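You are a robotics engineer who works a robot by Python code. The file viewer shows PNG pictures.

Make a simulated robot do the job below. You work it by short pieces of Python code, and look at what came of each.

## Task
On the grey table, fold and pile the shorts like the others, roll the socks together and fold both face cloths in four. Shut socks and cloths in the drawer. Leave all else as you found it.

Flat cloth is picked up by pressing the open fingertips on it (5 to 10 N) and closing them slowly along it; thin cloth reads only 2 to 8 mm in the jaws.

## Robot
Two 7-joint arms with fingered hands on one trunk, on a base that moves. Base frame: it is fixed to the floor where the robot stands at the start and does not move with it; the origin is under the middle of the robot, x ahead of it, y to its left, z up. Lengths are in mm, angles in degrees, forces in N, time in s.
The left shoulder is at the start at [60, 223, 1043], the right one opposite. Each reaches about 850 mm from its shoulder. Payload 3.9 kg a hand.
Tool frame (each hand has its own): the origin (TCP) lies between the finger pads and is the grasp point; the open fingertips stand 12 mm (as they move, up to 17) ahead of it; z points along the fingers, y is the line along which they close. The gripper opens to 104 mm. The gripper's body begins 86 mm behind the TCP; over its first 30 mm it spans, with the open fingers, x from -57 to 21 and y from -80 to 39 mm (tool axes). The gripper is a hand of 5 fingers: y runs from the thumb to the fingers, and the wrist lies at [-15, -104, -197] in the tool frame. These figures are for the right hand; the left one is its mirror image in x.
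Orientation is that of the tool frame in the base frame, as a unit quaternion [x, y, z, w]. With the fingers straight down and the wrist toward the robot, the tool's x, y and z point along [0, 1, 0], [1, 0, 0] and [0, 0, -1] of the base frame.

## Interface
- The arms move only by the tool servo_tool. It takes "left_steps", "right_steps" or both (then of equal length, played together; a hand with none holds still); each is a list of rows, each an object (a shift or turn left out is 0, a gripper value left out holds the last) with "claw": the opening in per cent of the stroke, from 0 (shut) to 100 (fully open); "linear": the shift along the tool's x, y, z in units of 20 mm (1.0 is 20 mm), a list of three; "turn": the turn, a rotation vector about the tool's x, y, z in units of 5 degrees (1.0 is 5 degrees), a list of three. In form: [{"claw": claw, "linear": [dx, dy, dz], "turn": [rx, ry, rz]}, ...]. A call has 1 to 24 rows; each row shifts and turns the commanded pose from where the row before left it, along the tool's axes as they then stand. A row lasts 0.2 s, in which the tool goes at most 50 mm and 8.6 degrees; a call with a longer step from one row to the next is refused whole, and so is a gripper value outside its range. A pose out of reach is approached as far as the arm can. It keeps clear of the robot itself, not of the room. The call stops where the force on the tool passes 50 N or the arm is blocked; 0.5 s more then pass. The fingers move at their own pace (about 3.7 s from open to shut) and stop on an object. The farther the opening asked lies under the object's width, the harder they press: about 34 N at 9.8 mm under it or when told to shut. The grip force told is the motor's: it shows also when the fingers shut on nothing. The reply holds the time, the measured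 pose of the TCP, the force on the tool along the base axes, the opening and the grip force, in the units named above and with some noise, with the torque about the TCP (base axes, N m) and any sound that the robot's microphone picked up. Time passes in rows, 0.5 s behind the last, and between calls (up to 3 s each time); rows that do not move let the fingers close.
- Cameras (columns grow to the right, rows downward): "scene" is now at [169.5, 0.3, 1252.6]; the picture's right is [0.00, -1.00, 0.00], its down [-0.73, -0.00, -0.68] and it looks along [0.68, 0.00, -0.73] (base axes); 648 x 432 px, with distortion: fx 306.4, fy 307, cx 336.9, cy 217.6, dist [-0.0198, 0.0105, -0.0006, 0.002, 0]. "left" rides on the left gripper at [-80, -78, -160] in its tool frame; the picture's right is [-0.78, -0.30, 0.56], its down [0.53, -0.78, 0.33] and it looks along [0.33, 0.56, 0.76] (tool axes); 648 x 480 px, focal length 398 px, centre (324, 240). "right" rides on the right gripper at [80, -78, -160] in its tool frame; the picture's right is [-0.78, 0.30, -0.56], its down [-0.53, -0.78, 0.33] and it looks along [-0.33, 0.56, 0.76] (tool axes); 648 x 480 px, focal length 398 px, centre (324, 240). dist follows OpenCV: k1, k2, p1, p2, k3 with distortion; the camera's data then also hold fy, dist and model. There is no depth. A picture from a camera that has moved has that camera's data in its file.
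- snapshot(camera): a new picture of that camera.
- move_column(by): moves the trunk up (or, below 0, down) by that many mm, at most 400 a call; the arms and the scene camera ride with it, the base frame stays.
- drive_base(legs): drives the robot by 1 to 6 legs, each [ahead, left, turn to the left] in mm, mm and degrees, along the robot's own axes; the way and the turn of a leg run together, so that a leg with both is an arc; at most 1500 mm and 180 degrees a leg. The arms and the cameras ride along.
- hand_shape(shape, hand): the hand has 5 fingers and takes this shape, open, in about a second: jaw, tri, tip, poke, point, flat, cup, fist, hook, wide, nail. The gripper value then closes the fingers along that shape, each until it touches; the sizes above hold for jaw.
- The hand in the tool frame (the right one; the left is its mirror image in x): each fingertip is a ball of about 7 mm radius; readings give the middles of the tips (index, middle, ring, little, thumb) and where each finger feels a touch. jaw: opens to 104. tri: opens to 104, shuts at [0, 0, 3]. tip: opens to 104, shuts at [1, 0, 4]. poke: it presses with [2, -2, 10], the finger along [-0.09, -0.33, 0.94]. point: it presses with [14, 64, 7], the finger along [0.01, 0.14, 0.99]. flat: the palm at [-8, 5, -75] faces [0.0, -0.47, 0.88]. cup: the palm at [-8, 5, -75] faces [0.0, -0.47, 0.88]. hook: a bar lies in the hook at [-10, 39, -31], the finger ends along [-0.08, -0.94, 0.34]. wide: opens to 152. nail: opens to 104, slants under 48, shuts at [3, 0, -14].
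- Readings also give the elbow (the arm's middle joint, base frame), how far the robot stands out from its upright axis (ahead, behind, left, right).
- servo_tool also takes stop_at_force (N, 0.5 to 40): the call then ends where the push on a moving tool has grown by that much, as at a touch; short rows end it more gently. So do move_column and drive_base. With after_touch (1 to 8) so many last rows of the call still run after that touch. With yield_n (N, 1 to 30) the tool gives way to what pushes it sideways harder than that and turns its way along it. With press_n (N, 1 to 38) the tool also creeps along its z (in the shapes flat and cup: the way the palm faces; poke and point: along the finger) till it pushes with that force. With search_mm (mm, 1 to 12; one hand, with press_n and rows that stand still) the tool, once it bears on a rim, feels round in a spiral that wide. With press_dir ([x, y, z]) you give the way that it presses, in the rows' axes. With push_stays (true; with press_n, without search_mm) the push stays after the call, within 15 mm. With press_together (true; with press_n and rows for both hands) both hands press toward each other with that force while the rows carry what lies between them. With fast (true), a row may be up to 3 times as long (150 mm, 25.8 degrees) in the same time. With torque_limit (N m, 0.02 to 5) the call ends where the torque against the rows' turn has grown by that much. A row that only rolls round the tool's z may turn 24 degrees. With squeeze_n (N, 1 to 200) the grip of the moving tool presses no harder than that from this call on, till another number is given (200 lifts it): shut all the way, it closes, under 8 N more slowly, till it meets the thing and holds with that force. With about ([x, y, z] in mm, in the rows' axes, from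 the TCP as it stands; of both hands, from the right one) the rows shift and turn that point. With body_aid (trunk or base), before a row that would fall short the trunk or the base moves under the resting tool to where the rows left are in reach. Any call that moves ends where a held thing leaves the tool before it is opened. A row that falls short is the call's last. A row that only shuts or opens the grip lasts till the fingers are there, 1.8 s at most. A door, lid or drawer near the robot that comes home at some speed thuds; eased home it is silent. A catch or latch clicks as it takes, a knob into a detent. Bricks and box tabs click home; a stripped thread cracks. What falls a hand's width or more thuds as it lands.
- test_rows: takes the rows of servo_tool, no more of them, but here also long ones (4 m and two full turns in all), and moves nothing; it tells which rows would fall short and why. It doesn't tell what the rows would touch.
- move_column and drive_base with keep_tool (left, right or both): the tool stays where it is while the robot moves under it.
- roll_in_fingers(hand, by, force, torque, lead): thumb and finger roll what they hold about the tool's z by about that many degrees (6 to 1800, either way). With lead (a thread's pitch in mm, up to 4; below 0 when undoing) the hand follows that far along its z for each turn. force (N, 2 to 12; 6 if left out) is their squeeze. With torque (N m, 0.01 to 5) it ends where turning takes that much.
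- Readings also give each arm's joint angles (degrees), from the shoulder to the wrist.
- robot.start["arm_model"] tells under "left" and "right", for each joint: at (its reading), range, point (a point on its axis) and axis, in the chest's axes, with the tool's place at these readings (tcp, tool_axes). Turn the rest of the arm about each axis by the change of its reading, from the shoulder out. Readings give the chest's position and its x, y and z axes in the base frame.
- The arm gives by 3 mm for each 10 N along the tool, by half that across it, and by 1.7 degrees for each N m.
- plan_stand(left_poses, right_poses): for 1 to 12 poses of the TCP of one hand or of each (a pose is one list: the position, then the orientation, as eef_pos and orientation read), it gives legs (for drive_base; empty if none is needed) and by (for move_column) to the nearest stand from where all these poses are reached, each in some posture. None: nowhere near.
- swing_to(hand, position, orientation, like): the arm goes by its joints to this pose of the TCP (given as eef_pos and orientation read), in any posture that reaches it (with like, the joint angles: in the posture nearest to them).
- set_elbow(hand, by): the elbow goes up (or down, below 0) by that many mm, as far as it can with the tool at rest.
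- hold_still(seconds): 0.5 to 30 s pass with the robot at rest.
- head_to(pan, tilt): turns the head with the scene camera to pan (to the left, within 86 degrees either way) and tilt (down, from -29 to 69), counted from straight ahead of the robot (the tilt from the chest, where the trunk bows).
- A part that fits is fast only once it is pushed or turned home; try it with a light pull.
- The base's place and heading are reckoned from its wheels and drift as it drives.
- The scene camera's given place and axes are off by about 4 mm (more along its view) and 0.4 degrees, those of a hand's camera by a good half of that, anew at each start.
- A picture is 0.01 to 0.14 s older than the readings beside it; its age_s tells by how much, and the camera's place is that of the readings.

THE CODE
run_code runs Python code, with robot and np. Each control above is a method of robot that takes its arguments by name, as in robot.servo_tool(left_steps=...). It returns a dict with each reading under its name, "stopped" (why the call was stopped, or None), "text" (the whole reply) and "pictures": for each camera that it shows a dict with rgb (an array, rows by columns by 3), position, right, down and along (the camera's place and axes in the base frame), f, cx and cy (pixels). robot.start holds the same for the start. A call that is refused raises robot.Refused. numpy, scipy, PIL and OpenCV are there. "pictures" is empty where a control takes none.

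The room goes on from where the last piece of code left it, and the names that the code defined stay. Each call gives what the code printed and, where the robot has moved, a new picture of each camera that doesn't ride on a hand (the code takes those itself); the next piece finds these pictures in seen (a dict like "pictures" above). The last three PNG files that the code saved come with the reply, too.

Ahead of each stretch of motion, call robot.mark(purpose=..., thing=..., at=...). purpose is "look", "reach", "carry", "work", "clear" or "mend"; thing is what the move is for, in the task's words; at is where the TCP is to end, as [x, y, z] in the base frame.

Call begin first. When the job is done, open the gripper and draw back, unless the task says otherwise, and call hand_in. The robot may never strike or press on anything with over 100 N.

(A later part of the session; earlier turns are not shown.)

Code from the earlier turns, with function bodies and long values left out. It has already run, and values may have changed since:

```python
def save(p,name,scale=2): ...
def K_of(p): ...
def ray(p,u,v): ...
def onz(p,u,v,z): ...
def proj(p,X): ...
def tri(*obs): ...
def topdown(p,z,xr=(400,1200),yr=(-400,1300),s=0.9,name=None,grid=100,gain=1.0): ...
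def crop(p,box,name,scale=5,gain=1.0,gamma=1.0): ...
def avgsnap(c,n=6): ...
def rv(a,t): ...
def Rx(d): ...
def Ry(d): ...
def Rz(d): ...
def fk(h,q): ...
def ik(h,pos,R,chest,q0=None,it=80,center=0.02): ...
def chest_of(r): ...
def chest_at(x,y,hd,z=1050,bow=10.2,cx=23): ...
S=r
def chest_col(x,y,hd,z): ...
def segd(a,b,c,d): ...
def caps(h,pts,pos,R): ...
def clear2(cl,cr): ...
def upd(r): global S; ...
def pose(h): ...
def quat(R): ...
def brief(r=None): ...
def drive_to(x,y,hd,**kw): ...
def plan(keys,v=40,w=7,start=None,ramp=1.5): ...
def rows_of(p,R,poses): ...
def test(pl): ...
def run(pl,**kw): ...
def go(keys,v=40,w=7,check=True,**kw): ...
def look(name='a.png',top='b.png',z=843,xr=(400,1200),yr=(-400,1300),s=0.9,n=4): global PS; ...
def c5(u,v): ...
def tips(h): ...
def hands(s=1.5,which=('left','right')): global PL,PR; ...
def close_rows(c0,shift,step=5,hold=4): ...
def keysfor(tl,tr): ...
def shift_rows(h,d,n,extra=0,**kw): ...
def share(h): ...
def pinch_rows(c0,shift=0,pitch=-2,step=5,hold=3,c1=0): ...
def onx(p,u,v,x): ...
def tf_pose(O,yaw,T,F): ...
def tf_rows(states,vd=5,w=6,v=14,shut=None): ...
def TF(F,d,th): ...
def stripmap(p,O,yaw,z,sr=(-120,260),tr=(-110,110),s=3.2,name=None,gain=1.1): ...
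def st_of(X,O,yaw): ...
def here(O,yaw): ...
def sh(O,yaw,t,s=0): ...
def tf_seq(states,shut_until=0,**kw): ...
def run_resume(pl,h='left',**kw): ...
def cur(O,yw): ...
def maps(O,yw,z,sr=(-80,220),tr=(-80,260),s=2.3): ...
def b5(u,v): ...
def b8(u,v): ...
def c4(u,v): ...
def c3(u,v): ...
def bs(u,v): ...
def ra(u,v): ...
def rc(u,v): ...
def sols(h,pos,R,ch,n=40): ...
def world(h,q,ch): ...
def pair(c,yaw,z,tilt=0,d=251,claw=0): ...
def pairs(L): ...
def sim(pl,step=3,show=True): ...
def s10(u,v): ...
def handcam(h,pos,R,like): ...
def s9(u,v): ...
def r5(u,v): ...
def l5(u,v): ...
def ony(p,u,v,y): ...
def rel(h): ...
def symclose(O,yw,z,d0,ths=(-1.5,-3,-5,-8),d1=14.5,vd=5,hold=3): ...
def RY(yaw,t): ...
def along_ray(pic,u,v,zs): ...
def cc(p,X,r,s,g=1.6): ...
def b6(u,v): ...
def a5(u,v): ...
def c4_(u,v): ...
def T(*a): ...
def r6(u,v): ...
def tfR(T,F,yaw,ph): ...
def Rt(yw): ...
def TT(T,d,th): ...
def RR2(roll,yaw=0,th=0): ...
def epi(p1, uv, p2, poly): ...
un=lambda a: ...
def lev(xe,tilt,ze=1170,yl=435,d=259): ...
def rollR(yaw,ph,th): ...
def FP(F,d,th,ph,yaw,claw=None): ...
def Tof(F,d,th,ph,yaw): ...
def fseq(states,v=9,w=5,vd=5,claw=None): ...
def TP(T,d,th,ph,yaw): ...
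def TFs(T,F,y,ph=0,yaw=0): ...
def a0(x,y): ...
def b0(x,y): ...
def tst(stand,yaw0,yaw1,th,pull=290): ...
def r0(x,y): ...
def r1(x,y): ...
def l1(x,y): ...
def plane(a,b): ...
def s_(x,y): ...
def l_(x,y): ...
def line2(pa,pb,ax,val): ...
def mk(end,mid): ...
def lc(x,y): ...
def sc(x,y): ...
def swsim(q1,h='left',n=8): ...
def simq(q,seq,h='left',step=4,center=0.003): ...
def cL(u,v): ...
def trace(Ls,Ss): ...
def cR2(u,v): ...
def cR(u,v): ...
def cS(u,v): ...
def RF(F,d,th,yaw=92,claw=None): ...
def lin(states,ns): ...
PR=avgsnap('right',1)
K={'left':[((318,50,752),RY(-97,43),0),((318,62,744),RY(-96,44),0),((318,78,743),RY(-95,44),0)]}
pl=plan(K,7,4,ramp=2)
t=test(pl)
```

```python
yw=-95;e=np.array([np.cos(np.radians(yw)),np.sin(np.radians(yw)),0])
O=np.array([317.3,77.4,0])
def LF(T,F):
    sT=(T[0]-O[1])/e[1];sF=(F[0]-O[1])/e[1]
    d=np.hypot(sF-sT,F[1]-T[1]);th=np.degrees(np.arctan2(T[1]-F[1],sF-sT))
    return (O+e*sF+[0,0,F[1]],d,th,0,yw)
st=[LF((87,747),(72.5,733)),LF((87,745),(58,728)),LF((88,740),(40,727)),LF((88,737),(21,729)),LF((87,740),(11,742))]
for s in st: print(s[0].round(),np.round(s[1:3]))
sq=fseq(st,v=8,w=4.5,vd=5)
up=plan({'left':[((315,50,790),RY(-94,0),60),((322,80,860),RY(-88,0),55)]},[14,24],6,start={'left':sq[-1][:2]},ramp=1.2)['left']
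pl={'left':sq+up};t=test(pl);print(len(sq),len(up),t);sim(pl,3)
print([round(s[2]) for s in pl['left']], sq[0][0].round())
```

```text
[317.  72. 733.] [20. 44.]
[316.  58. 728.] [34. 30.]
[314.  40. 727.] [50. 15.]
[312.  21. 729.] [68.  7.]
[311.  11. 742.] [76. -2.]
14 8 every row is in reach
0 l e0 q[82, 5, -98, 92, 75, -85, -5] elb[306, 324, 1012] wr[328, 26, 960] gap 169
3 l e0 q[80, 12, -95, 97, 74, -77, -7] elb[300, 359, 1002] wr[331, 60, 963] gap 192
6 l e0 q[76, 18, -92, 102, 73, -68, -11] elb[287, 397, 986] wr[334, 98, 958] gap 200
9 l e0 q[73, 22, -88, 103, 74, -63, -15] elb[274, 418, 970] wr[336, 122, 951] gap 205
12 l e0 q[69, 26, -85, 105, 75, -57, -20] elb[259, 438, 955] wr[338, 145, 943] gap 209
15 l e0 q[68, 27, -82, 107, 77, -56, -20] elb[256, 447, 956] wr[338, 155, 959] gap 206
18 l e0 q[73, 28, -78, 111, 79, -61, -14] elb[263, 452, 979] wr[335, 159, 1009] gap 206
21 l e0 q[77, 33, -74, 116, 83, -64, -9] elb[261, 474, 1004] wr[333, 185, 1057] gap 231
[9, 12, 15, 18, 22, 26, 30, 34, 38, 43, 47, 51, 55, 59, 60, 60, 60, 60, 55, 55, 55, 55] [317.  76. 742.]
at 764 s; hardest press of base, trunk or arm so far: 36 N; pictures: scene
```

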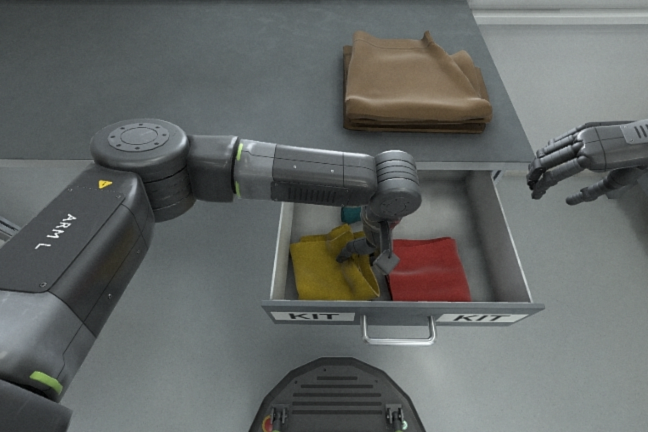

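```python
robot.mark(purpose='clear',thing='yellow face cloth',at=[315,50,790])
r=run_resume({'left':pl['left'][:18]});brief(r);print(tips('left'))
PS=avgsnap('scene',2);hands(1.5);crop(PS,(270,195,400,305),'b.png',8,1.8,0.8)
```

```text
t 768.1 stopped: None base [-53.3, 92.3, -0.2] chest [-50.5, 93.0, 1097.2]
  left [315.3, 50.4, 789.2] F [-0.7, -0.2, 0.0] open 61.6 grip 0.0 q [75, 28, -84, 110, 79, -56, -16] elb [269.0, 450.0, 983.0]
  right [339.7, -240.4, 914.2] F [-0.1, -0.3, -0.1] open 42.5 grip 0.1 q [47, 82, -35, 104, 127, -74, -65] elb [36.0, -451.0, 1058.0]
   left joints allow a turn about the tool's z of : [170.0, -100.0]
   hardest press of base, trunk or arm so far : 36 N
   stops so far : 1
[[307.7  12.7 785. ]
 [324.5  12.1 785.2]
 [339.8  10.4 788.9]
 [354.4   6.6 801. ]
 [317.5  89.  786.6]]
at 768 s; hardest press of base, trunk or arm so far: 36 N; pictures: scene, c.png, b.png
```

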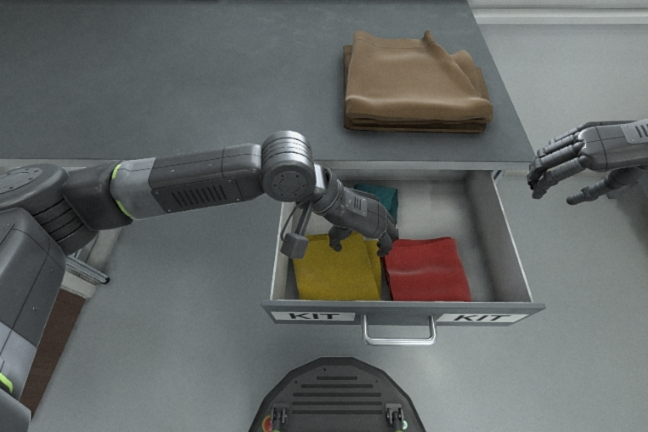

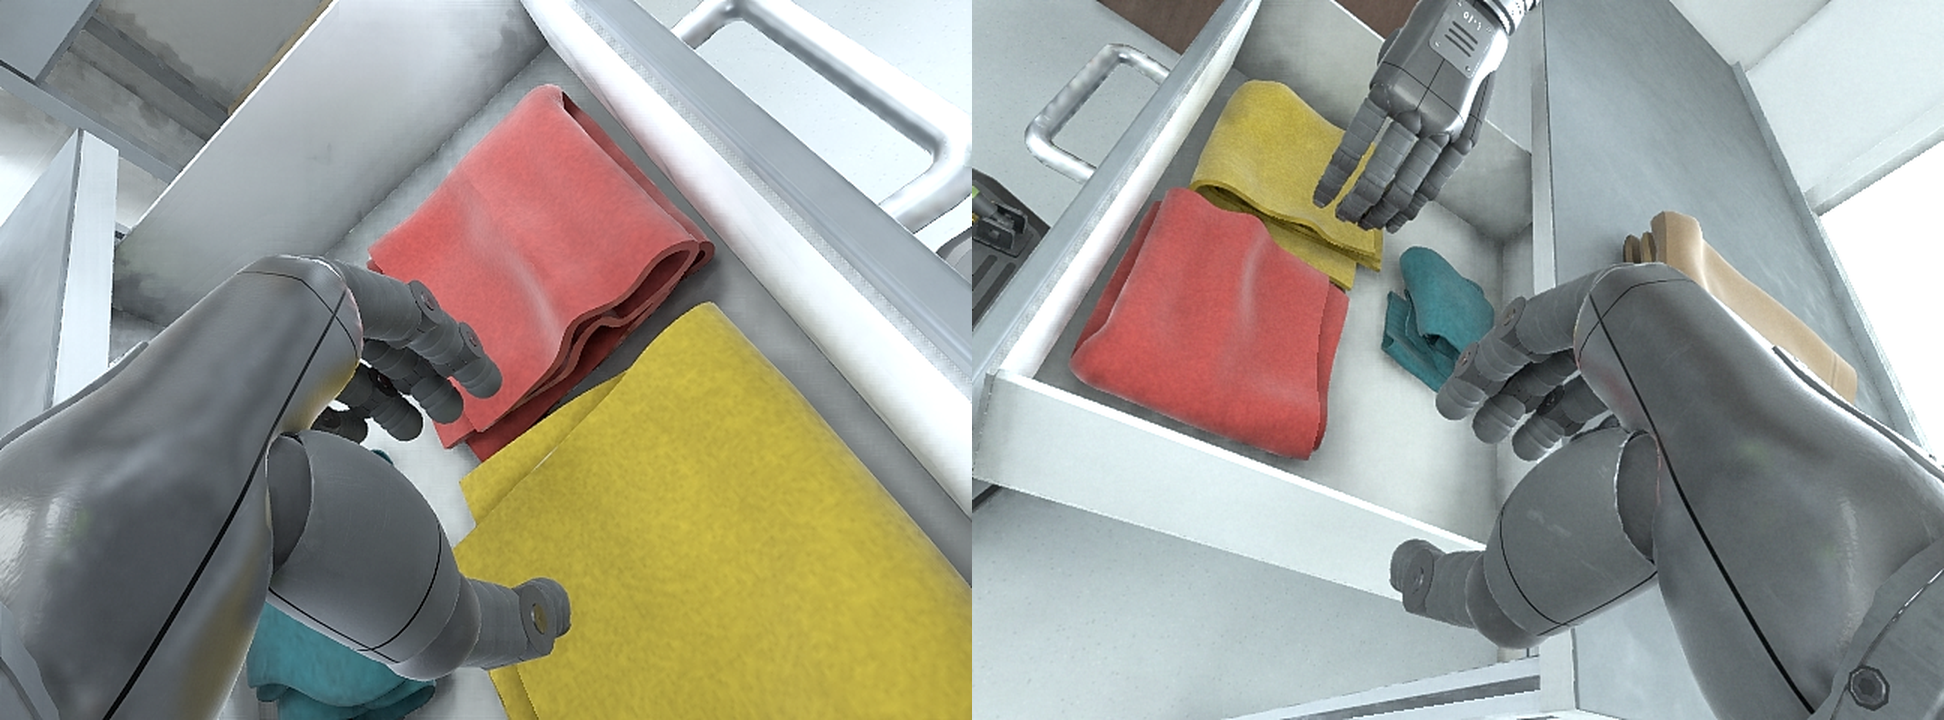

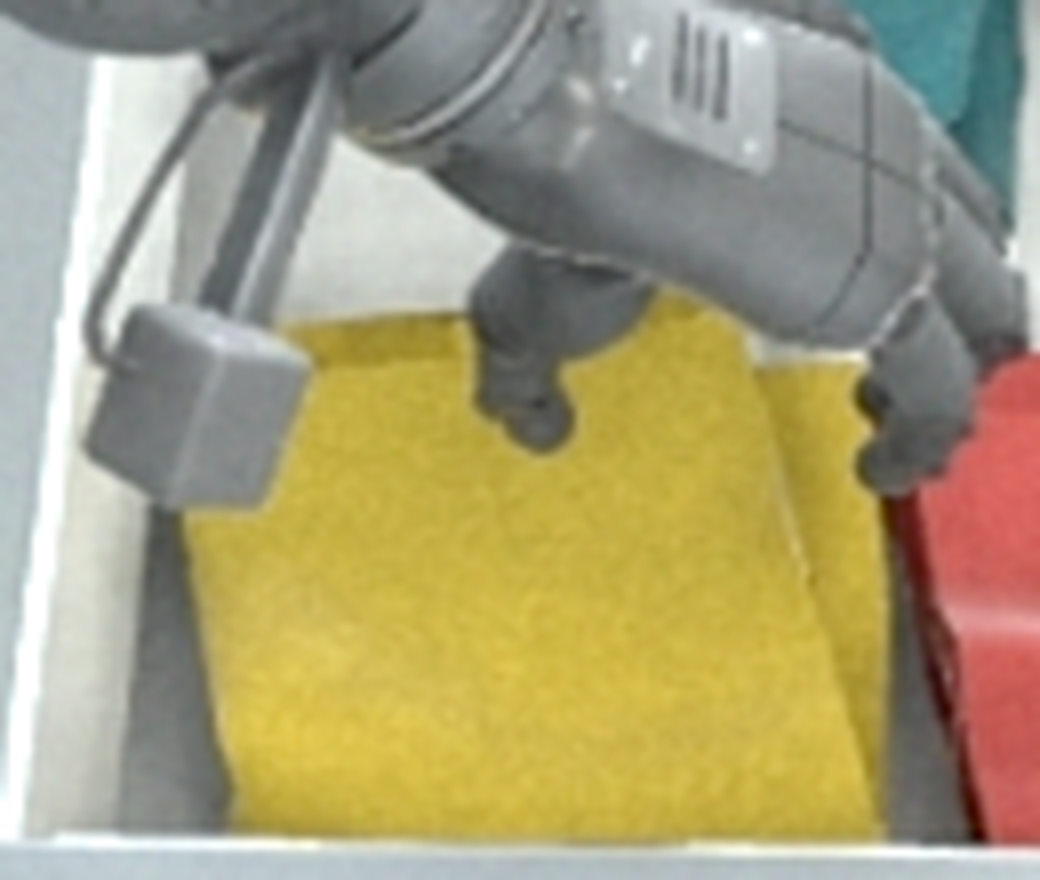

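```python
PR=avgsnap('right',8);PL=avgsnap('left',6);PS=avgsnap('scene',8)
crop(PR,(190,120,310,220),'a.png',10,1.2,0.9)
topdown(PL,728,(200,440),(-40,200),4,name='b.png',gain=1.2,grid=50)
topdown(PS,728,(200,440),(-40,200),4,name='c.png',gain=1.6,grid=50)
```

```text
at 768 s; hardest press of base, trunk or arm so far: 36 N; pictures: a.png, b.png, c.png
```

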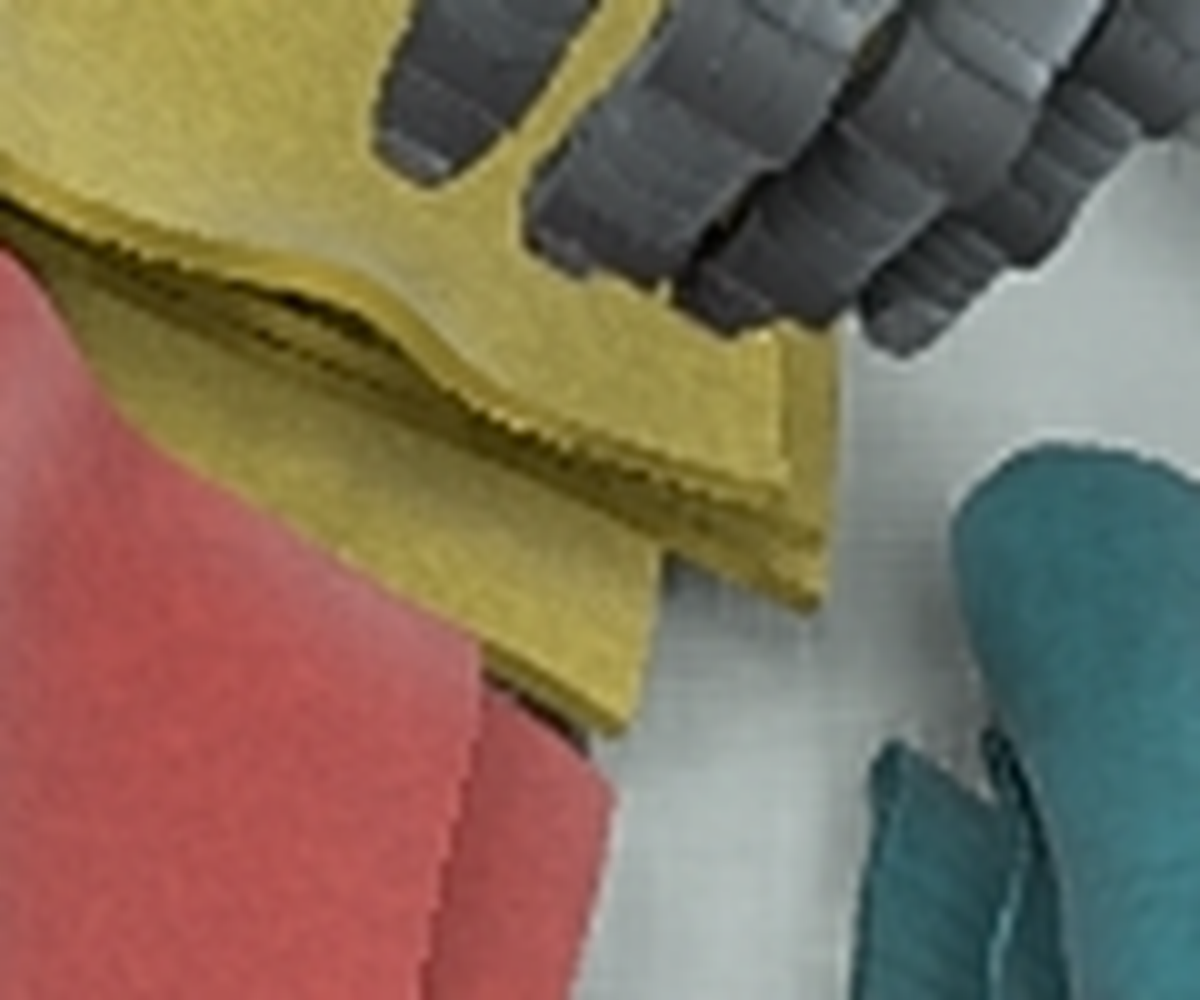

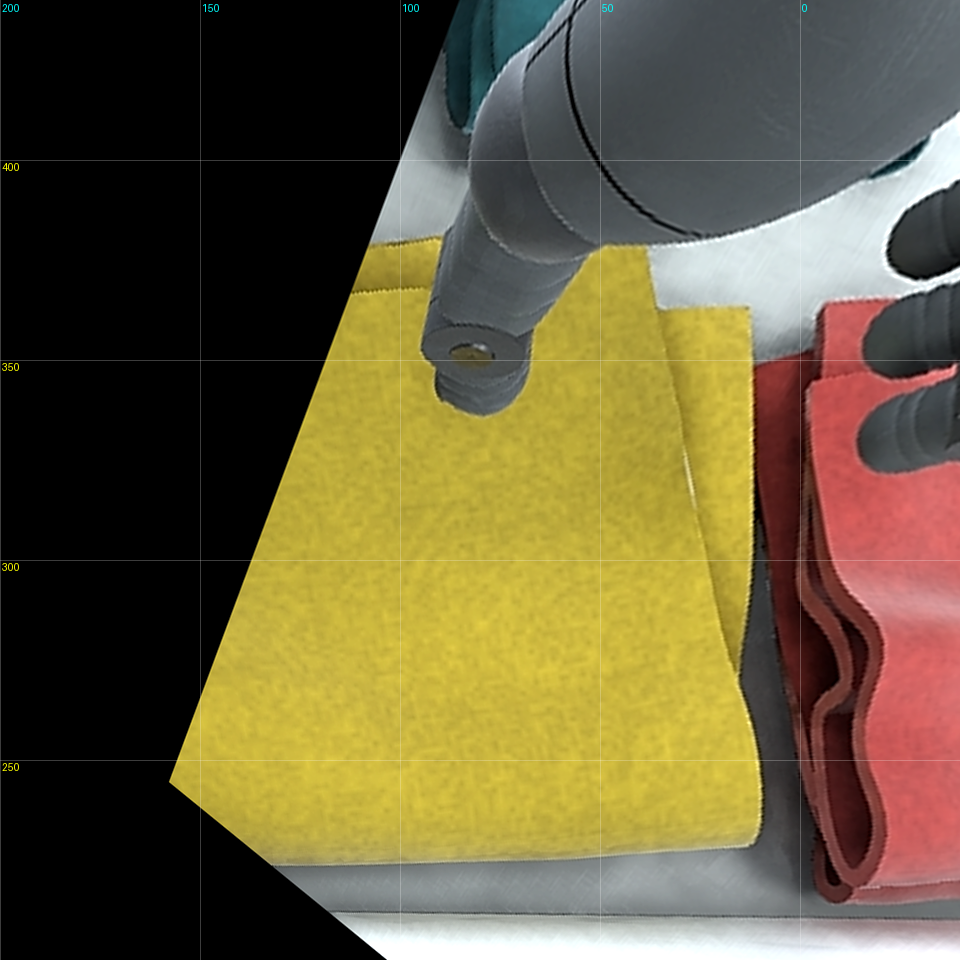

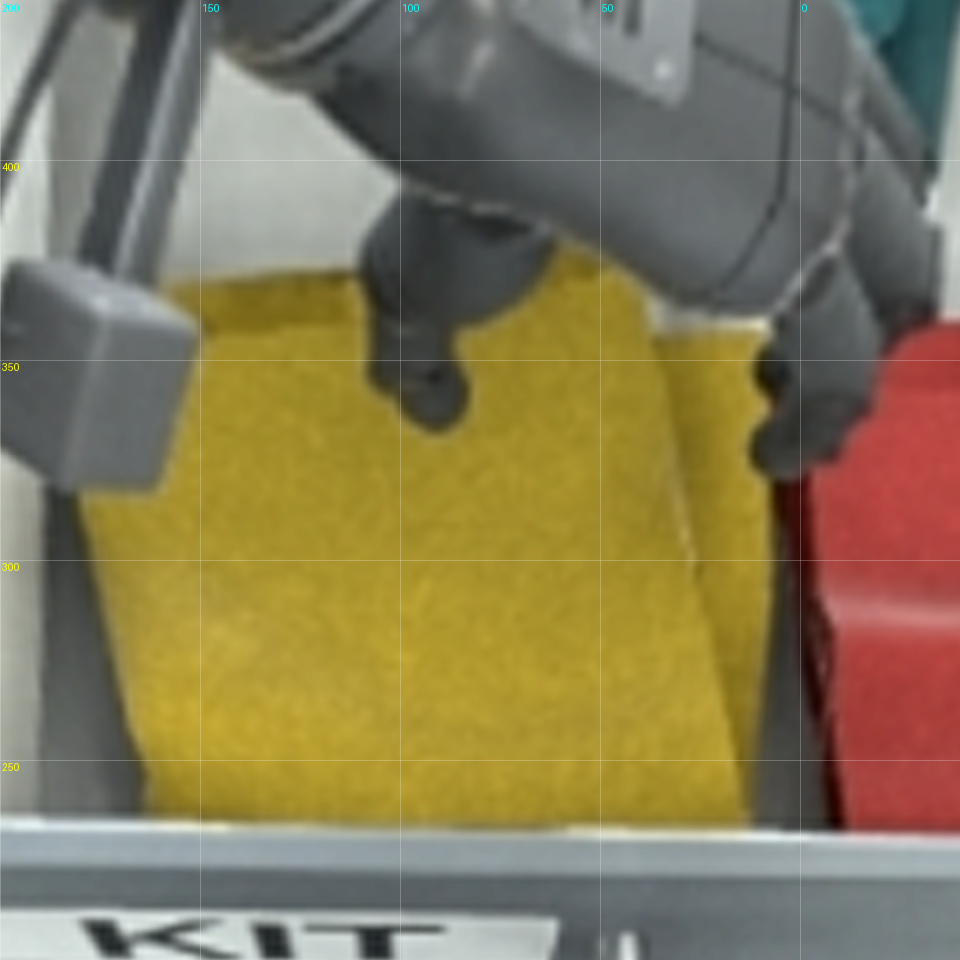

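```python
for nm,a,z in [('L1',(630,715),718),('L2',(822,600),721),('L3',(824,540),726),('L4',(786,480),731)]: print(nm,onz(PR,190+a[0]/10-.45,120+a[1]/10-.45,z).round())
print('red',onz(PR,190+61.3-.45,120+79-.45,718).round(),onz(PR,190+48-.45,120+64.5-.45,733).round())
print('L1 via left',onz(PL,*proj(PL,[363,12,728])[0],718).round(), 'scene',onz(PS,*proj(PS,[358,8,728])[0],718).round())
```

```text
L1 [367.   9. 718.]
L2 [388.  41. 721.]
L3 [384.  46. 726.]
L4 [375.  46. 731.]
red [367.  -3. 718.] [342.  -7. 733.]
L1 via left [369.   6. 718.] scene [363.   7. 718.]
at 768 s; hardest press of base, trunk or arm so far: 36 N; pictures: none, as the robot has not moved
```

```python
crop(PR,(260,150,370,280),'a.png',8,1.6,0.8)
crop(PL,(150,400,310,480),'b.png',7,1.5,0.8)
print(S['chest position'],S.get('robot x, y, heading'),[ (k,v) for k,v in S.items() if 'stands out' in k or 'trunk' in k])
```

```text
[-50.5, 93.0, 1097.2] [-53.3, 92.3, -0.2] [('trunk travel left (down, up)', [-214.0, 177.0]), ('stands out', [460.0, 410.0, 420.0, 610.0]), ('hardest press of base, trunk or arm so far', '36 N')]
at 768 s; hardest press of base, trunk or arm so far: 36 N; pictures: a.png, b.png
```

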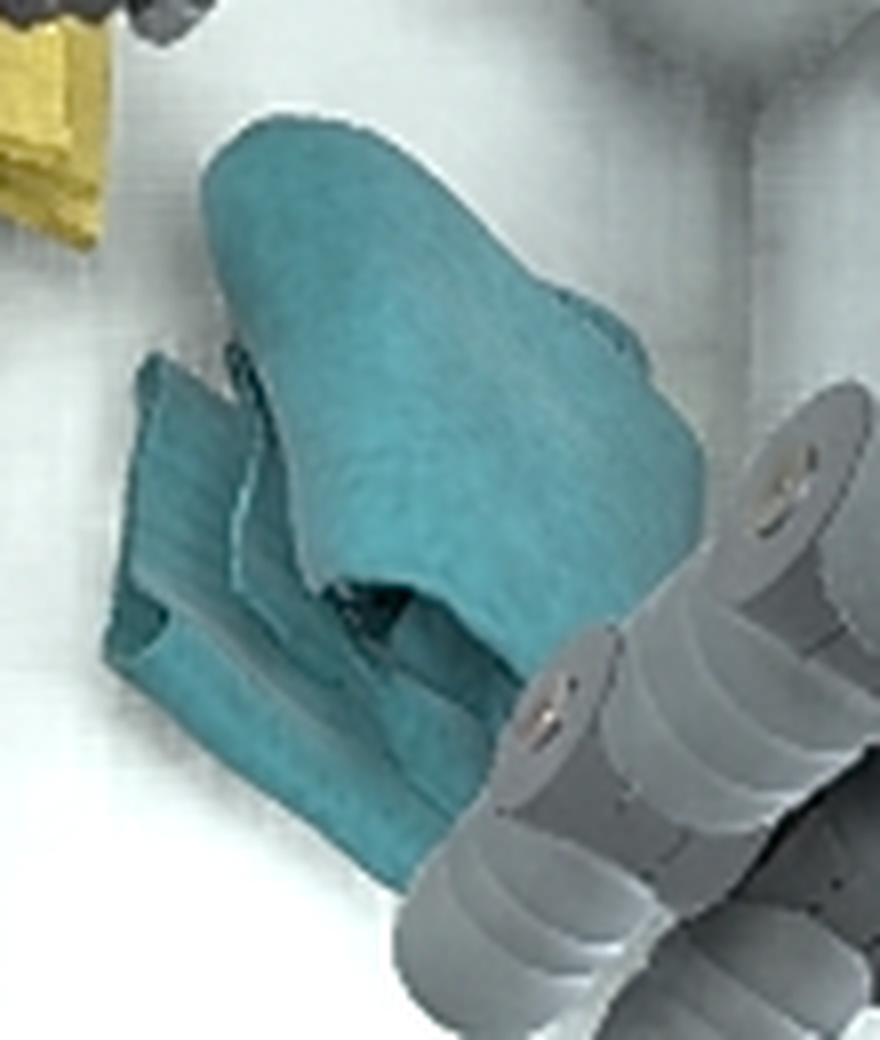

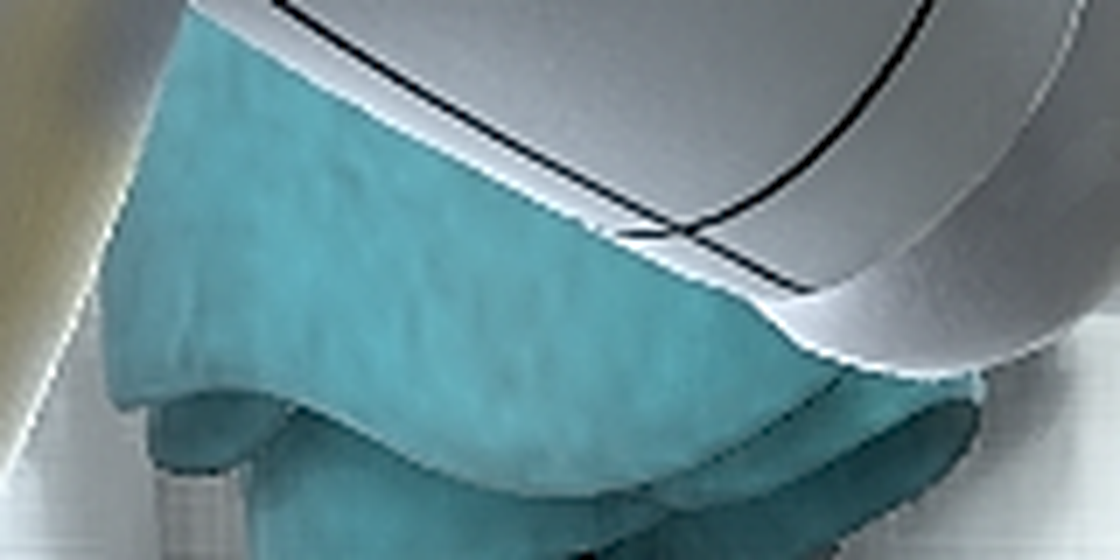

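```python
tpR=np.array(S['right_fingertips']);print(tpR)
print('panel',onz(PS,263,301,828).round(),onz(PS,545,304,828).round(),'handle',onz(PS,366,342,774).round(),onz(PS,434,342,774).round())
def pushpose(xf,y,z,R):
    t=tpR@R.T;k=t[:,0].argmax();return np.array([xf-7,y,z])-t[k],k
for yw_,th in ((55,-55),(45,-60),(35,-60),(25,-60),(45,-45),(35,-70)):
    R=RY(yw_,th);p1,k=pushpose(185,-150,770,R);p2,_=pushpose(471,-150,770,R)
    K={'right':[((230,-275,900),RY((80+yw_)/2,-30),41),((p1[0],p1[1]-50,830),RY(yw_+6,th+8),41),(p1,R,41),(p2,R,41)]}
    pl=plan(K,25,6);print(yw_,th,k,p1.round(),test(pl))
    n=[i for i,s in enumerate(pl['right']) if s[0][2]<p1[2]+2][0]
    q=simq(S['right_joint angles'],pl['right'][:n+1],'right',100);simq(q,pl['right'][n:],'right',100)
```

```text
[[  5.4  29.5   3.9]
 [-11.7  28.8   4.1]
 [-26.2  28.9   0. ]
 [-41.8  31.  -12.2]
 [ -1.  -29.3   3.2]]
panel [203. 204. 828.] [ 196. -221.  828.] handle [152.  47. 774.] [152. -61. 774.]
55 -55 3 [ 139. -132.  738.] every row is in reach
   0 [333, -245, 914] e0 [45, 84, -35, 104, 129, -72, -68] elb [26, -455, 1066] wr [320, -385, 1088]
   16 [152, -132, 738] e137 [129, 145, -145, 118, 142, -62, -115] elb [-228, -326, 939] wr [56, -385, 851]
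   0 [152, -132, 738] e137 [129, 145, -145, 118, 142, -62, -115] elb [-228, -326, 939] wr [56, -385, 851]
   12 [425, -132, 738] e277 [168, 145, -145, 103, 117, -60, -86] elb [-83, -327, 839] wr [193, -442, 891]
45 -60 3 [ 145. -124.  737.] every row is in reach
   0 [333, -245, 914] e0 [45, 84, -35, 104, 129, -72, -67] elb [25, -455, 1067] wr [319, -385, 1088]
   16 [155, -124, 737] e174 [123, 145, -145, 121, 153, -55, -128] elb [-241, -326, 960] wr [38, -375, 853]
   0 [155, -124, 737] e174 [123, 145, -145, 121, 153, -55, -128] elb [-241, -326, 960] wr [38, -375, 853]
   12 [431, -124, 737] e312 [168, 145, -145, 107, 121, -49, -90] elb [-83, -327, 839] wr [195, -428, 908]
35 -60 3 [ 150. -119.  737.] every row is in reach
   0 [333, -245, 914] e0 [44, 84, -35, 104, 129, -72, -67] elb [24, -456, 1067] wr [318, -385, 1088]
   16 [157, -119, 737] e200 [117, 145, -145, 126, 162, -46, -140] elb [-254, -326, 985] wr [22, -356, 864]
   0 [157, -119, 737] e200 [117, 145, -145, 126, 162, -46, -140] elb [-254, -326, 985] wr [22, -356, 864]
   12 [436, -119, 737] e344 [166, 145, -145, 114, 119, -37, -89] elb [-91, -327, 841] wr [189, -402, 928]
25 -60 2 [ 154. -132.  745.] every row is in reach
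   0 [333, -245, 914] e0 [44, 84, -35, 104, 129, -72, -67] elb [24, -456, 1068] wr [318, -385, 1088]
   16 [162, -132, 745] e216 [114, 145, -145, 129, 162, -39, -150] elb [-260, -326, 997] wr [15, -345, 871]
   0 [162, -132, 745] e208 [117, 145, -145, 128, 162, -40, -143] elb [-254, -326, 983] wr [27, -346, 872]
   12 [440, -132, 745] e344 [162, 145, -145, 119, 118, -24, -88] elb [-110, -327, 848] wr [176, -383, 932]
45 -45 3 [ 139. -130.  739.] every row is in reach
   0 [333, -245, 914] e0 [45, 84, -35, 104, 129, -72, -67] elb [25, -455, 1067] wr [319, -385, 1088]
   16 [150, -130, 739] e122 [118, 145, -145, 129, 140, -43, -114] elb [-252, -326, 981] wr [30, -345, 874]
   0 [150, -130, 739] e122 [118, 145, -145, 129, 140, -43, -114] elb [-252, -326, 981] wr [30, -345, 874]
   12 [425, -130, 739] e278 [168, 145, -145, 113, 101, -50, -70] elb [-83, -327, 839] wr [195, -408, 930]
35 -70 3 [ 155. -115.  737.] every row is in reach
   0 [333, -245, 914] e0 [44, 84, -35, 104, 130, -72, -67] elb [24, -456, 1067] wr [318, -385, 1088]
   16 [158, -115, 737] e235 [122, 145, -145, 121, 162, -55, -144] elb [-244, -326, 965] wr [32, -376, 852]
   0 [158, -115, 737] e235 [123, 145, -145, 121, 162, -56, -143] elb [-242, -326, 961] wr [36, -377, 852]
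   12 [441, -115, 737] e374 [167, 145, -145, 110, 135, -40, -106] elb [-89, -327, 841] wr [191, -416, 916]
at 768 s; hardest press of base, trunk or arm so far: 36 N; pictures: scene
```

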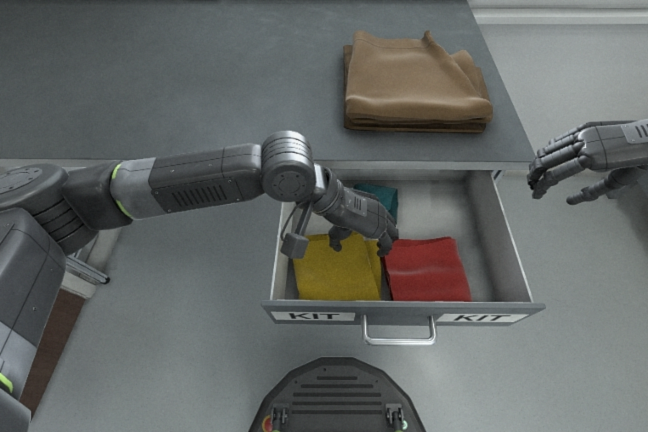

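```python
ch=chest_of(S)
for yw_,th,y in ((45,-60,-150),(65,-32,-170),(75,-20,-190),(85,-25,-190)):
    R=RY(yw_,th);p1,k=pushpose(185,y,785,R);print('R',yw_,th,p1.round())
    for q,el in sols('right',p1,R,ch,14): print('   ',q.round().astype(int).tolist(),el.round().astype(int).tolist())
tpL=np.array(S['left_fingertips'])
def pushposeL(xf,y,z,R):
    t=tpL@R.T;k=t[:,0].argmax();return np.array([xf-7,y,z])-t[k],k
for yw_,th,y in ((-85,-5,70),(-70,-10,80),(-60,-30,90),(-45,-50,100)):
    R=RY(yw_,th);p1,k=pushposeL(185,y,790,R);print('L',yw_,th,p1.round())
    for q,el in sols('left',p1,R,ch,14): print('   ',q.round().astype(int).tolist(),el.round().astype(int).tolist())
```

```text
R 45 -60 [ 145. -124.  752.]
    [-33, -10, 42, 116, 117, -90, -101] [-210, -85, 834]
    [-36, -7, 39, 116, -61, 86, 78] [-222, -100, 841]
    [33, 80, -117, 116, 52, 74, -27] [11, -449, 1019]
    [152, 102, 131, 116, 42, 65, -18] [-52, -447, 1016]
    [-28, 78, -49, 116, -138, -65, 162] [-52, -447, 1016]
    [-53, 26, 14, 116, -28, 57, 47] [-255, -279, 927]
R 65 -32 [ 132. -170.  758.]
    [-49, 31, 35, 126, -64, 69, 90] [-231, -308, 922]
    [-31, 10, 44, 126, 102, -96, -81] [-197, -202, 830]
    [11, 102, -77, 126, 28, 41, 5] [-15, -455, 1144]
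    [100, 117, -145, 126, 155, -40, -125] [-154, -426, 1067]
    [98, 27, 144, 126, 79, 100, -37] [272, -291, 1082]
    [98, 28, 144, 126, -101, -99, 143] [270, -295, 1085]
    [-46, 28, 36, 126, 113, -73, -88] [-231, -293, 907]
    [-34, 110, -43, 126, -134, -50, 168] [60, -443, 1159]
    [93, 113, -141, 126, -16, 38, 47] [-134, -436, 1084]
    [36, 102, -98, 126, -161, -39, -167] [-43, -455, 1134]
R 75 -20 [ 131. -203.  763.]
    [-6, 112, -56, 127, 18, 37, 17] [18, -441, 1194]
    [98, 13, 132, 127, -99, -102, 145] [301, -222, 1090]
    [47, 107, -96, 127, -16, 36, 49] [-68, -449, 1149]
    [-11, 113, -53, 127, -158, -37, -167] [29, -438, 1198]
    [-30, 121, -43, 127, 40, 44, -3] [89, -419, 1211]
    [96, 115, -130, 127, 136, -46, -105] [-140, -433, 1081]
    [-40, 127, -40, 127, -130, -50, 168] [131, -399, 1212]
    [167, 66, 128, 127, -156, -38, -169] [35, -437, 1199]
R 85 -25 [ 134. -209.  761.]
    [96, 11, 131, 119, -105, -105, 144] [304, -211, 1074]
    [-29, 33, 37, 119, 108, -99, -85] [-159, -316, 864]
    [0, 106, -54, 119, -1, 47, 32] [4, -451, 1162]
    [-28, 115, -37, 119, -162, -49, -167] [68, -434, 1188]
    [-28, 31, 37, 119, -73, 101, 95] [-157, -311, 858]
    [-53, 57, 34, 119, -54, 71, 80] [-152, -412, 994]
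    [102, 18, 136, 119, 70, 96, -33] [293, -245, 1110]
L -85 -5 [133. 106. 775.]
L -70 -10 [125. 102. 771.]
L -60 -30 [127.  95. 759.]
L -45 -50 [136.  83. 751.]
    [-39, 28, -36, 130, -2, 8, -7] [-209, 461, 875]
    [-41, 25, -33, 130, -29, 9, 19] [-222, 446, 879]
    [-51, 4, -18, 130, -79, 30, 62] [-278, 336, 903]
    [21, 46, -106, 130, -89, -56, 98] [46, 539, 860]
    [-54, -4, -13, 130, 95, -40, -116] [-285, 289, 914]
    [18, 47, -102, 130, 90, 53, -82] [34, 541, 860]
at 768 s; hardest press of base, trunk or arm so far: 36 N; pictures: none, as the robot has not moved
```

```python
print(robot.start['chest position'],np.round(robot.start['chest axes'],2).tolist(),robot.start['trunk travel left (down, up)']);print(np.round(S['chest axes'],2).tolist())
def simch(q,seq,h,ch,step=4,center=0.003):
    q=np.array(q,float)
    for i,s in enumerate(seq):
        q,e,pts=ik(h,s[0],s[1],ch,q,center=center)
        if i%step==0 or i==len(seq)-1: print('  ',i,s[0].round().astype(int).tolist(),f'e{e:.0f}',q.round().astype(int).tolist(),'elb',pts[3].round().astype(int).tolist(),'wr',pts[5].round().astype(int).tolist())
    return q
c0=chest_of(S)
for name,chn,dp in (('up',(c0[0]+[-5,0,150],np.eye(3)),np.array([0,0,150.])),('back',(c0[0]+[-170,0,0],c0[1]),np.array([-170,0,0.]))):
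  for yw_,th in ((30,-50),(15,-40)):
    R=RY(yw_,th);p1,k=pushpose(185,-150,770,R);p2,_=pushpose(471,-150,770,R)
    p0,R0=pose('right')
    pl=plan({'right':[((160,-255,890),RY(52,-25),41),(p1,R,41),(p2,R,41)]},20,5,start={'right':(p0+dp,R0)})
    print(name,yw_,th);simch(S['right_joint angles'],pl['right'],'right',chn,5)
```

```text
[23.0, 0.3, 1049.9] [[0.98, -0.0, -0.18], [0.0, 1.0, -0.0], [0.18, 0.0, 0.98]] [-169.0, 223.0]
[[0.99, -0.01, -0.11], [0.01, 1.0, 0.0], [0.11, -0.0, 0.99]]
up 30 -50
   0 [334, -241, 1061] e0 [41, 83, -38, 104, 128, -72, -67] elb [29, -454, 1218] wr [322, -380, 1236]
   5 [253, -251, 1006] e0 [37, 105, -63, 117, 152, -46, -94] elb [-52, -451, 1307] wr [213, -398, 1169]
   10 [182, -255, 939] e0 [70, 113, -112, 121, 159, -38, -114] elb [-123, -439, 1279] wr [108, -406, 1086]
   15 [155, -237, 850] e68 [100, 123, -145, 116, 162, -35, -129] elb [-182, -411, 1202] wr [52, -402, 1010]
   20 [150, -169, 780] e220 [121, 145, -145, 113, 135, -45, -118] elb [-233, -328, 1099] wr [38, -404, 989]
   25 [172, -119, 738] e357 [122, 145, -145, 114, 150, -40, -136] elb [-230, -328, 1094] wr [47, -400, 994]
   30 [270, -119, 738] e384 [135, 145, -145, 113, 137, -35, -120] elb [-189, -328, 1049] wr [101, -405, 1010]
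   35 [368, -119, 738] e429 [149, 145, -145, 109, 122, -34, -104] elb [-136, -328, 1014] wr [152, -420, 1030]
   39 [434, -119, 738] e468 [159, 145, -145, 104, 114, -36, -97] elb [-96, -328, 997] wr [183, -435, 1044]
up 15 -40
   0 [334, -241, 1061] e0 [41, 83, -38, 104, 128, -72, -67] elb [29, -454, 1218] wr [322, -380, 1236]
   5 [252, -251, 1006] e0 [37, 105, -63, 118, 152, -46, -95] elb [-53, -451, 1308] wr [212, -398, 1169]
   10 [180, -255, 937] e0 [70, 113, -113, 121, 159, -38, -115] elb [-125, -439, 1277] wr [106, -406, 1084]
   15 [156, -235, 849] e69 [99, 125, -145, 119, 162, -29, -129] elb [-189, -407, 1204] wr [46, -388, 1014]
   20 [151, -164, 779] e240 [114, 145, -145, 122, 139, -27, -118] elb [-250, -328, 1127] wr [26, -371, 1010]
   25 [190, -130, 751] e357 [115, 145, -145, 127, 162, -14, -144] elb [-248, -328, 1122] wr [39, -351, 1027]
   30 [290, -130, 751] e382 [130, 145, -145, 125, 114, -10, -90] elb [-208, -328, 1068] wr [92, -358, 1042]
   35 [389, -130, 751] e435 [145, 145, -145, 121, 78, -15, -55] elb [-155, -328, 1024] wr [142, -375, 1061]
   38 [436, -130, 751] e465 [151, 145, -145, 118, 72, -18, -49] elb [-128, -328, 1010] wr [163, -385, 1071]
back 30 -50
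   0 [169, -243, 914] e0 [46, 82, -35, 104, 128, -73, -66] elb [-139, -454, 1060] wr [154, -382, 1088]
   5 [161, -255, 896] e0 [43, 101, -55, 113, 157, -40, -84] elb [-205, -455, 1137] wr [77, -406, 1038]
   10 [154, -209, 830] e0 [124, 106, -145, 122, 158, -19, -98] elb [-248, -448, 1042] wr [19, -355, 933]
   15 [149, -140, 759] e260 [120, 106, -145, 132, 162, -4, -154] elb [-251, -448, 1046] wr [-5, -308, 938]
   20 [209, -119, 738] e0 [81, 61, -141, 111, 100, 63, -31] elb [-24, -410, 1032] wr [27, -241, 785]
   25 [308, -119, 738] e0 [70, 58, -115, 96, 96, 45, -23] elb [-19, -398, 999] wr [127, -241, 785]
   30 [407, -119, 738] e0 [68, 47, -104, 75, 85, 35, -6] elb [20, -358, 974] wr [226, -241, 785]
   32 [434, -119, 738] e0 [68, 43, -102, 68, 79, 34, 1] elb [33, -343, 968] wr [252, -241, 785]
back 15 -40
   0 [169, -243, 914] e0 [46, 82, -35, 104, 128, -73, -66] elb [-139, -454, 1060] wr [154, -382, 1088]
   5 [161, -255, 896] e0 [43, 101, -54, 112, 157, -40, -84] elb [-204, -455, 1136] wr [78, -406, 1039]
   10 [155, -213, 836] e0 [104, 103, -127, 127, 158, -9, -93] elb [-242, -453, 1073] wr [12, -340, 952]
   15 [151, -145, 766] e0 [78, 79, -131, 131, 117, 47, -55] elb [-119, -450, 1056] wr [-30, -236, 861]
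   20 [214, -130, 751] e0 [62, 68, -110, 124, 127, 55, -60] elb [-76, -429, 1009] wr [18, -198, 835]
   25 [312, -130, 751] e0 [63, 61, -99, 109, 136, 42, -61] elb [-39, -407, 992] wr [116, -198, 835]
   30 [410, -130, 751] e0 [66, 50, -93, 89, 138, 30, -59] elb [8, -370, 977] wr [214, -198, 835]
   32 [436, -130, 751] e0 [67, 47, -92, 82, 137, 27, -58] elb [21, -357, 973] wr [240, -198, 835]
at 768 s; hardest press of base, trunk or arm so far: 36 N; pictures: none, as the robot has not moved
```

```python
tpL=np.array([[-6.0, 26.7, 3.9], [11.6, 26.8, 3.7], [26.5, 28.3, 0.3], [43.2, 29.8, -12.3], [-0.1, -28.1, 3.6]])
lift=plan({'left':[((322,75,860),RY(-85,-2),40),((365,130,915),RY(-45,-14),40)]},22,6)
print(test(lift));ql=simch(S['left_joint angles'],lift['left'],'left',c0,4)
for back in (150,190,230):
  for yw_,th in ((-20,-40),(-20,-55)):
    chn=(c0[0]+[-back,0,0],c0[1]);R=RY(yw_,th);p1,k=pushposeL(185,125,775,R);p2,_=pushposeL(471,125,775,R)
    p0=lift['left'][-1][0]-[back,0,0]
    pl=plan({'left':[((p1[0],p1[1]+5,840),RY(-30,-28),40),(p1,R,40),(p2,R,40)]},20,5,start={'left':(p0,lift['left'][-1][1])})
    print(back,yw_,th,k);simch(ql,pl['left'],'left',chn,5)
```

```text
every row is in reach
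   0 [315, 52, 796] e0 [75, 28, -83, 110, 80, -57, -15] elb [267, 451, 986] wr [336, 156, 993]
   4 [325, 81, 869] e0 [79, 36, -77, 120, 78, -59, 1] elb [255, 490, 1016] wr [319, 197, 1060]
   8 [346, 111, 907] e0 [78, 44, -72, 129, 61, -60, 29] elb [230, 526, 1022] wr [284, 234, 1083]
   11 [365, 130, 915] e0 [76, 46, -70, 133, 50, -63, 43] elb [218, 537, 1015] wr [270, 246, 1081]
150 -20 -40 2
   0 [210, 129, 912] e0 [75, 46, -70, 134, 47, -64, 45] elb [66, 537, 1011] wr [111, 245, 1076]
   5 [148, 113, 842] e33 [53, 41, -85, 142, -9, -76, 70] elb [31, 515, 917] wr [12, 214, 955]
   10 [155, 108, 757] e0 [29, 37, -85, 129, -49, -69, 81] elb [-54, 495, 841] wr [-34, 192, 841]
   15 [252, 108, 757] e0 [37, 35, -77, 118, -37, -58, 81] elb [-16, 485, 853] wr [63, 192, 841]
   20 [350, 108, 757] e0 [44, 30, -72, 102, -29, -47, 80] elb [24, 462, 866] wr [161, 192, 841]
   25 [434, 108, 757] e0 [51, 24, -69, 84, -25, -35, 80] elb [60, 429, 880] wr [245, 192, 841]
150 -20 -55 2
   0 [210, 129, 911] e0 [75, 46, -70, 134, 47, -64, 45] elb [66, 537, 1011] wr [112, 245, 1075]
   5 [153, 111, 838] e22 [50, 40, -83, 142, -11, -75, 68] elb [21, 512, 905] wr [9, 213, 953]
   10 [153, 106, 755] e0 [25, 37, -86, 122, -70, -64, 93] elb [-75, 498, 835] wr [-46, 199, 796]
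   15 [237, 106, 752] e0 [29, 34, -78, 111, -69, -56, 100] elb [-50, 482, 834] wr [34, 196, 780]
   20 [335, 106, 752] e0 [36, 29, -72, 97, -64, -45, 104] elb [-9, 457, 840] wr [132, 196, 780]
   25 [433, 106, 752] e0 [44, 21, -67, 78, -67, -34, 113] elb [35, 416, 851] wr [230, 196, 780]
   26 [439, 106, 752] e0 [44, 21, -67, 76, -68, -33, 114] elb [37, 413, 851] wr [236, 196, 780]
190 -20 -40 2
   0 [172, 128, 910] e0 [74, 46, -70, 134, 46, -64, 45] elb [26, 537, 1009] wr [72, 244, 1073]
   5 [148, 111, 820] e0 [46, 40, -79, 138, -13, -69, 68] elb [-31, 512, 894] wr [-13, 213, 937]
   10 [176, 108, 757] e0 [32, 35, -78, 123, -41, -62, 80] elb [-77, 489, 844] wr [-13, 192, 841]
   15 [273, 108, 757] e0 [40, 32, -72, 109, -32, -51, 79] elb [-35, 471, 857] wr [84, 192, 841]
   20 [370, 108, 757] e0 [48, 25, -69, 90, -26, -38, 79] elb [7, 439, 872] wr [180, 192, 841]
   24 [434, 108, 757] e0 [54, 20, -67, 74, -24, -29, 79] elb [35, 407, 885] wr [245, 192, 841]
190 -20 -55 2
   0 [173, 128, 909] e0 [74, 46, -70, 134, 46, -64, 45] elb [26, 537, 1009] wr [73, 244, 1073]
   5 [153, 109, 821] e0 [45, 41, -78, 137, -17, -66, 68] elb [-36, 514, 891] wr [-11, 214, 930]
   10 [157, 106, 752] e0 [22, 35, -78, 116, -73, -58, 97] elb [-120, 486, 825] wr [-46, 196, 780]
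   15 [256, 106, 752] e0 [31, 31, -71, 104, -66, -47, 101] elb [-76, 466, 830] wr [53, 196, 780]
   20 [354, 106, 752] e0 [39, 24, -66, 86, -66, -36, 107] elb [-30, 431, 839] wr [151, 196, 780]
   25 [439, 106, 752] e0 [47, 16, -63, 65, -76, -27, 121] elb [13, 386, 856] wr [236, 196, 780]
230 -20 -40 2
   0 [137, 128, 909] e0 [74, 46, -70, 133, 46, -63, 45] elb [-14, 536, 1009] wr [37, 244, 1073]
   5 [148, 111, 819] e0 [48, 40, -75, 131, -8, -63, 66] elb [-62, 510, 899] wr [-13, 213, 935]
   10 [177, 108, 757] e0 [34, 34, -73, 117, -37, -56, 78] elb [-104, 481, 846] wr [-13, 192, 841]
   15 [273, 108, 757] e0 [42, 29, -69, 101, -29, -45, 78] elb [-61, 458, 859] wr [84, 192, 841]
   20 [370, 108, 757] e0 [51, 22, -67, 80, -24, -32, 78] elb [-17, 419, 877] wr [181, 192, 841]
   24 [434, 108, 757] e0 [57, 14, -65, 62, -24, -22, 78] elb [12, 378, 894] wr [245, 192, 841]
230 -20 -55 2
   0 [137, 128, 909] e0 [74, 46, -70, 133, 46, -63, 45] elb [-13, 536, 1009] wr [38, 244, 1073]
   5 [153, 109, 820] e0 [47, 40, -74, 131, -12, -61, 67] elb [-66, 510, 896] wr [-12, 214, 929]
   10 [158, 106, 752] e0 [23, 32, -71, 111, -70, -51, 97] elb [-155, 475, 820] wr [-45, 196, 780]
   15 [256, 106, 752] e0 [32, 27, -65, 97, -66, -41, 101] elb [-106, 449, 826] wr [53, 196, 780]
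   20 [354, 106, 752] e0 [41, 20, -61, 77, -70, -30, 111] elb [-56, 408, 839] wr [151, 196, 780]
   25 [439, 106, 752] e0 [52, 11, -64, 52, -88, -24, 136] elb [-2, 358, 873] wr [236, 196, 780]
at 768 s; hardest press of base, trunk or arm so far: 36 N; pictures: scene
```

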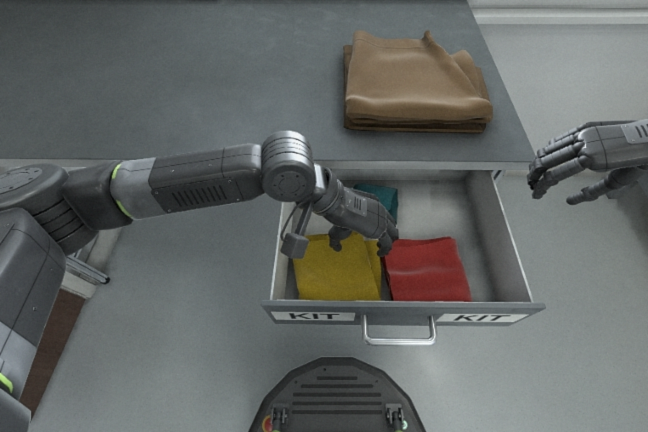

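```python
robot.mark(purpose='clear',thing='yellow face cloth',at=[365,130,915])
r=run(lift);brief(r)
look('a.png',None,n=4);hands(1.5);topdown(PS,730,(190,530),(-230,210),3,name='b.png',gain=1.6,grid=50)
```

```text
t 770.9 stopped: None base [-53.3, 92.3, -0.2] chest [-51.0, 93.7, 1097.9]
  left [364.8, 130.6, 915.7] F [-1.1, 0.2, 0.8] open 41.0 grip 0.1 q [76, 46, -70, 133, 50, -63, 44] elb [218.0, 540.0, 1016.0]
  right [339.5, -240.4, 914.2] F [-0.1, 0.0, -0.3] open 42.5 grip 0.1 q [47, 82, -35, 103, 127, -74, -66] elb [36.0, -450.9, 1059.0]
   left joints allow a turn about the tool's z of : [220.0, -110.0]
   hardest press of base, trunk or arm so far : 36 N
   stops so far : 1
at 771 s; hardest press of base, trunk or arm so far: 36 N; pictures: scene, a.png, c.png, b.png
```

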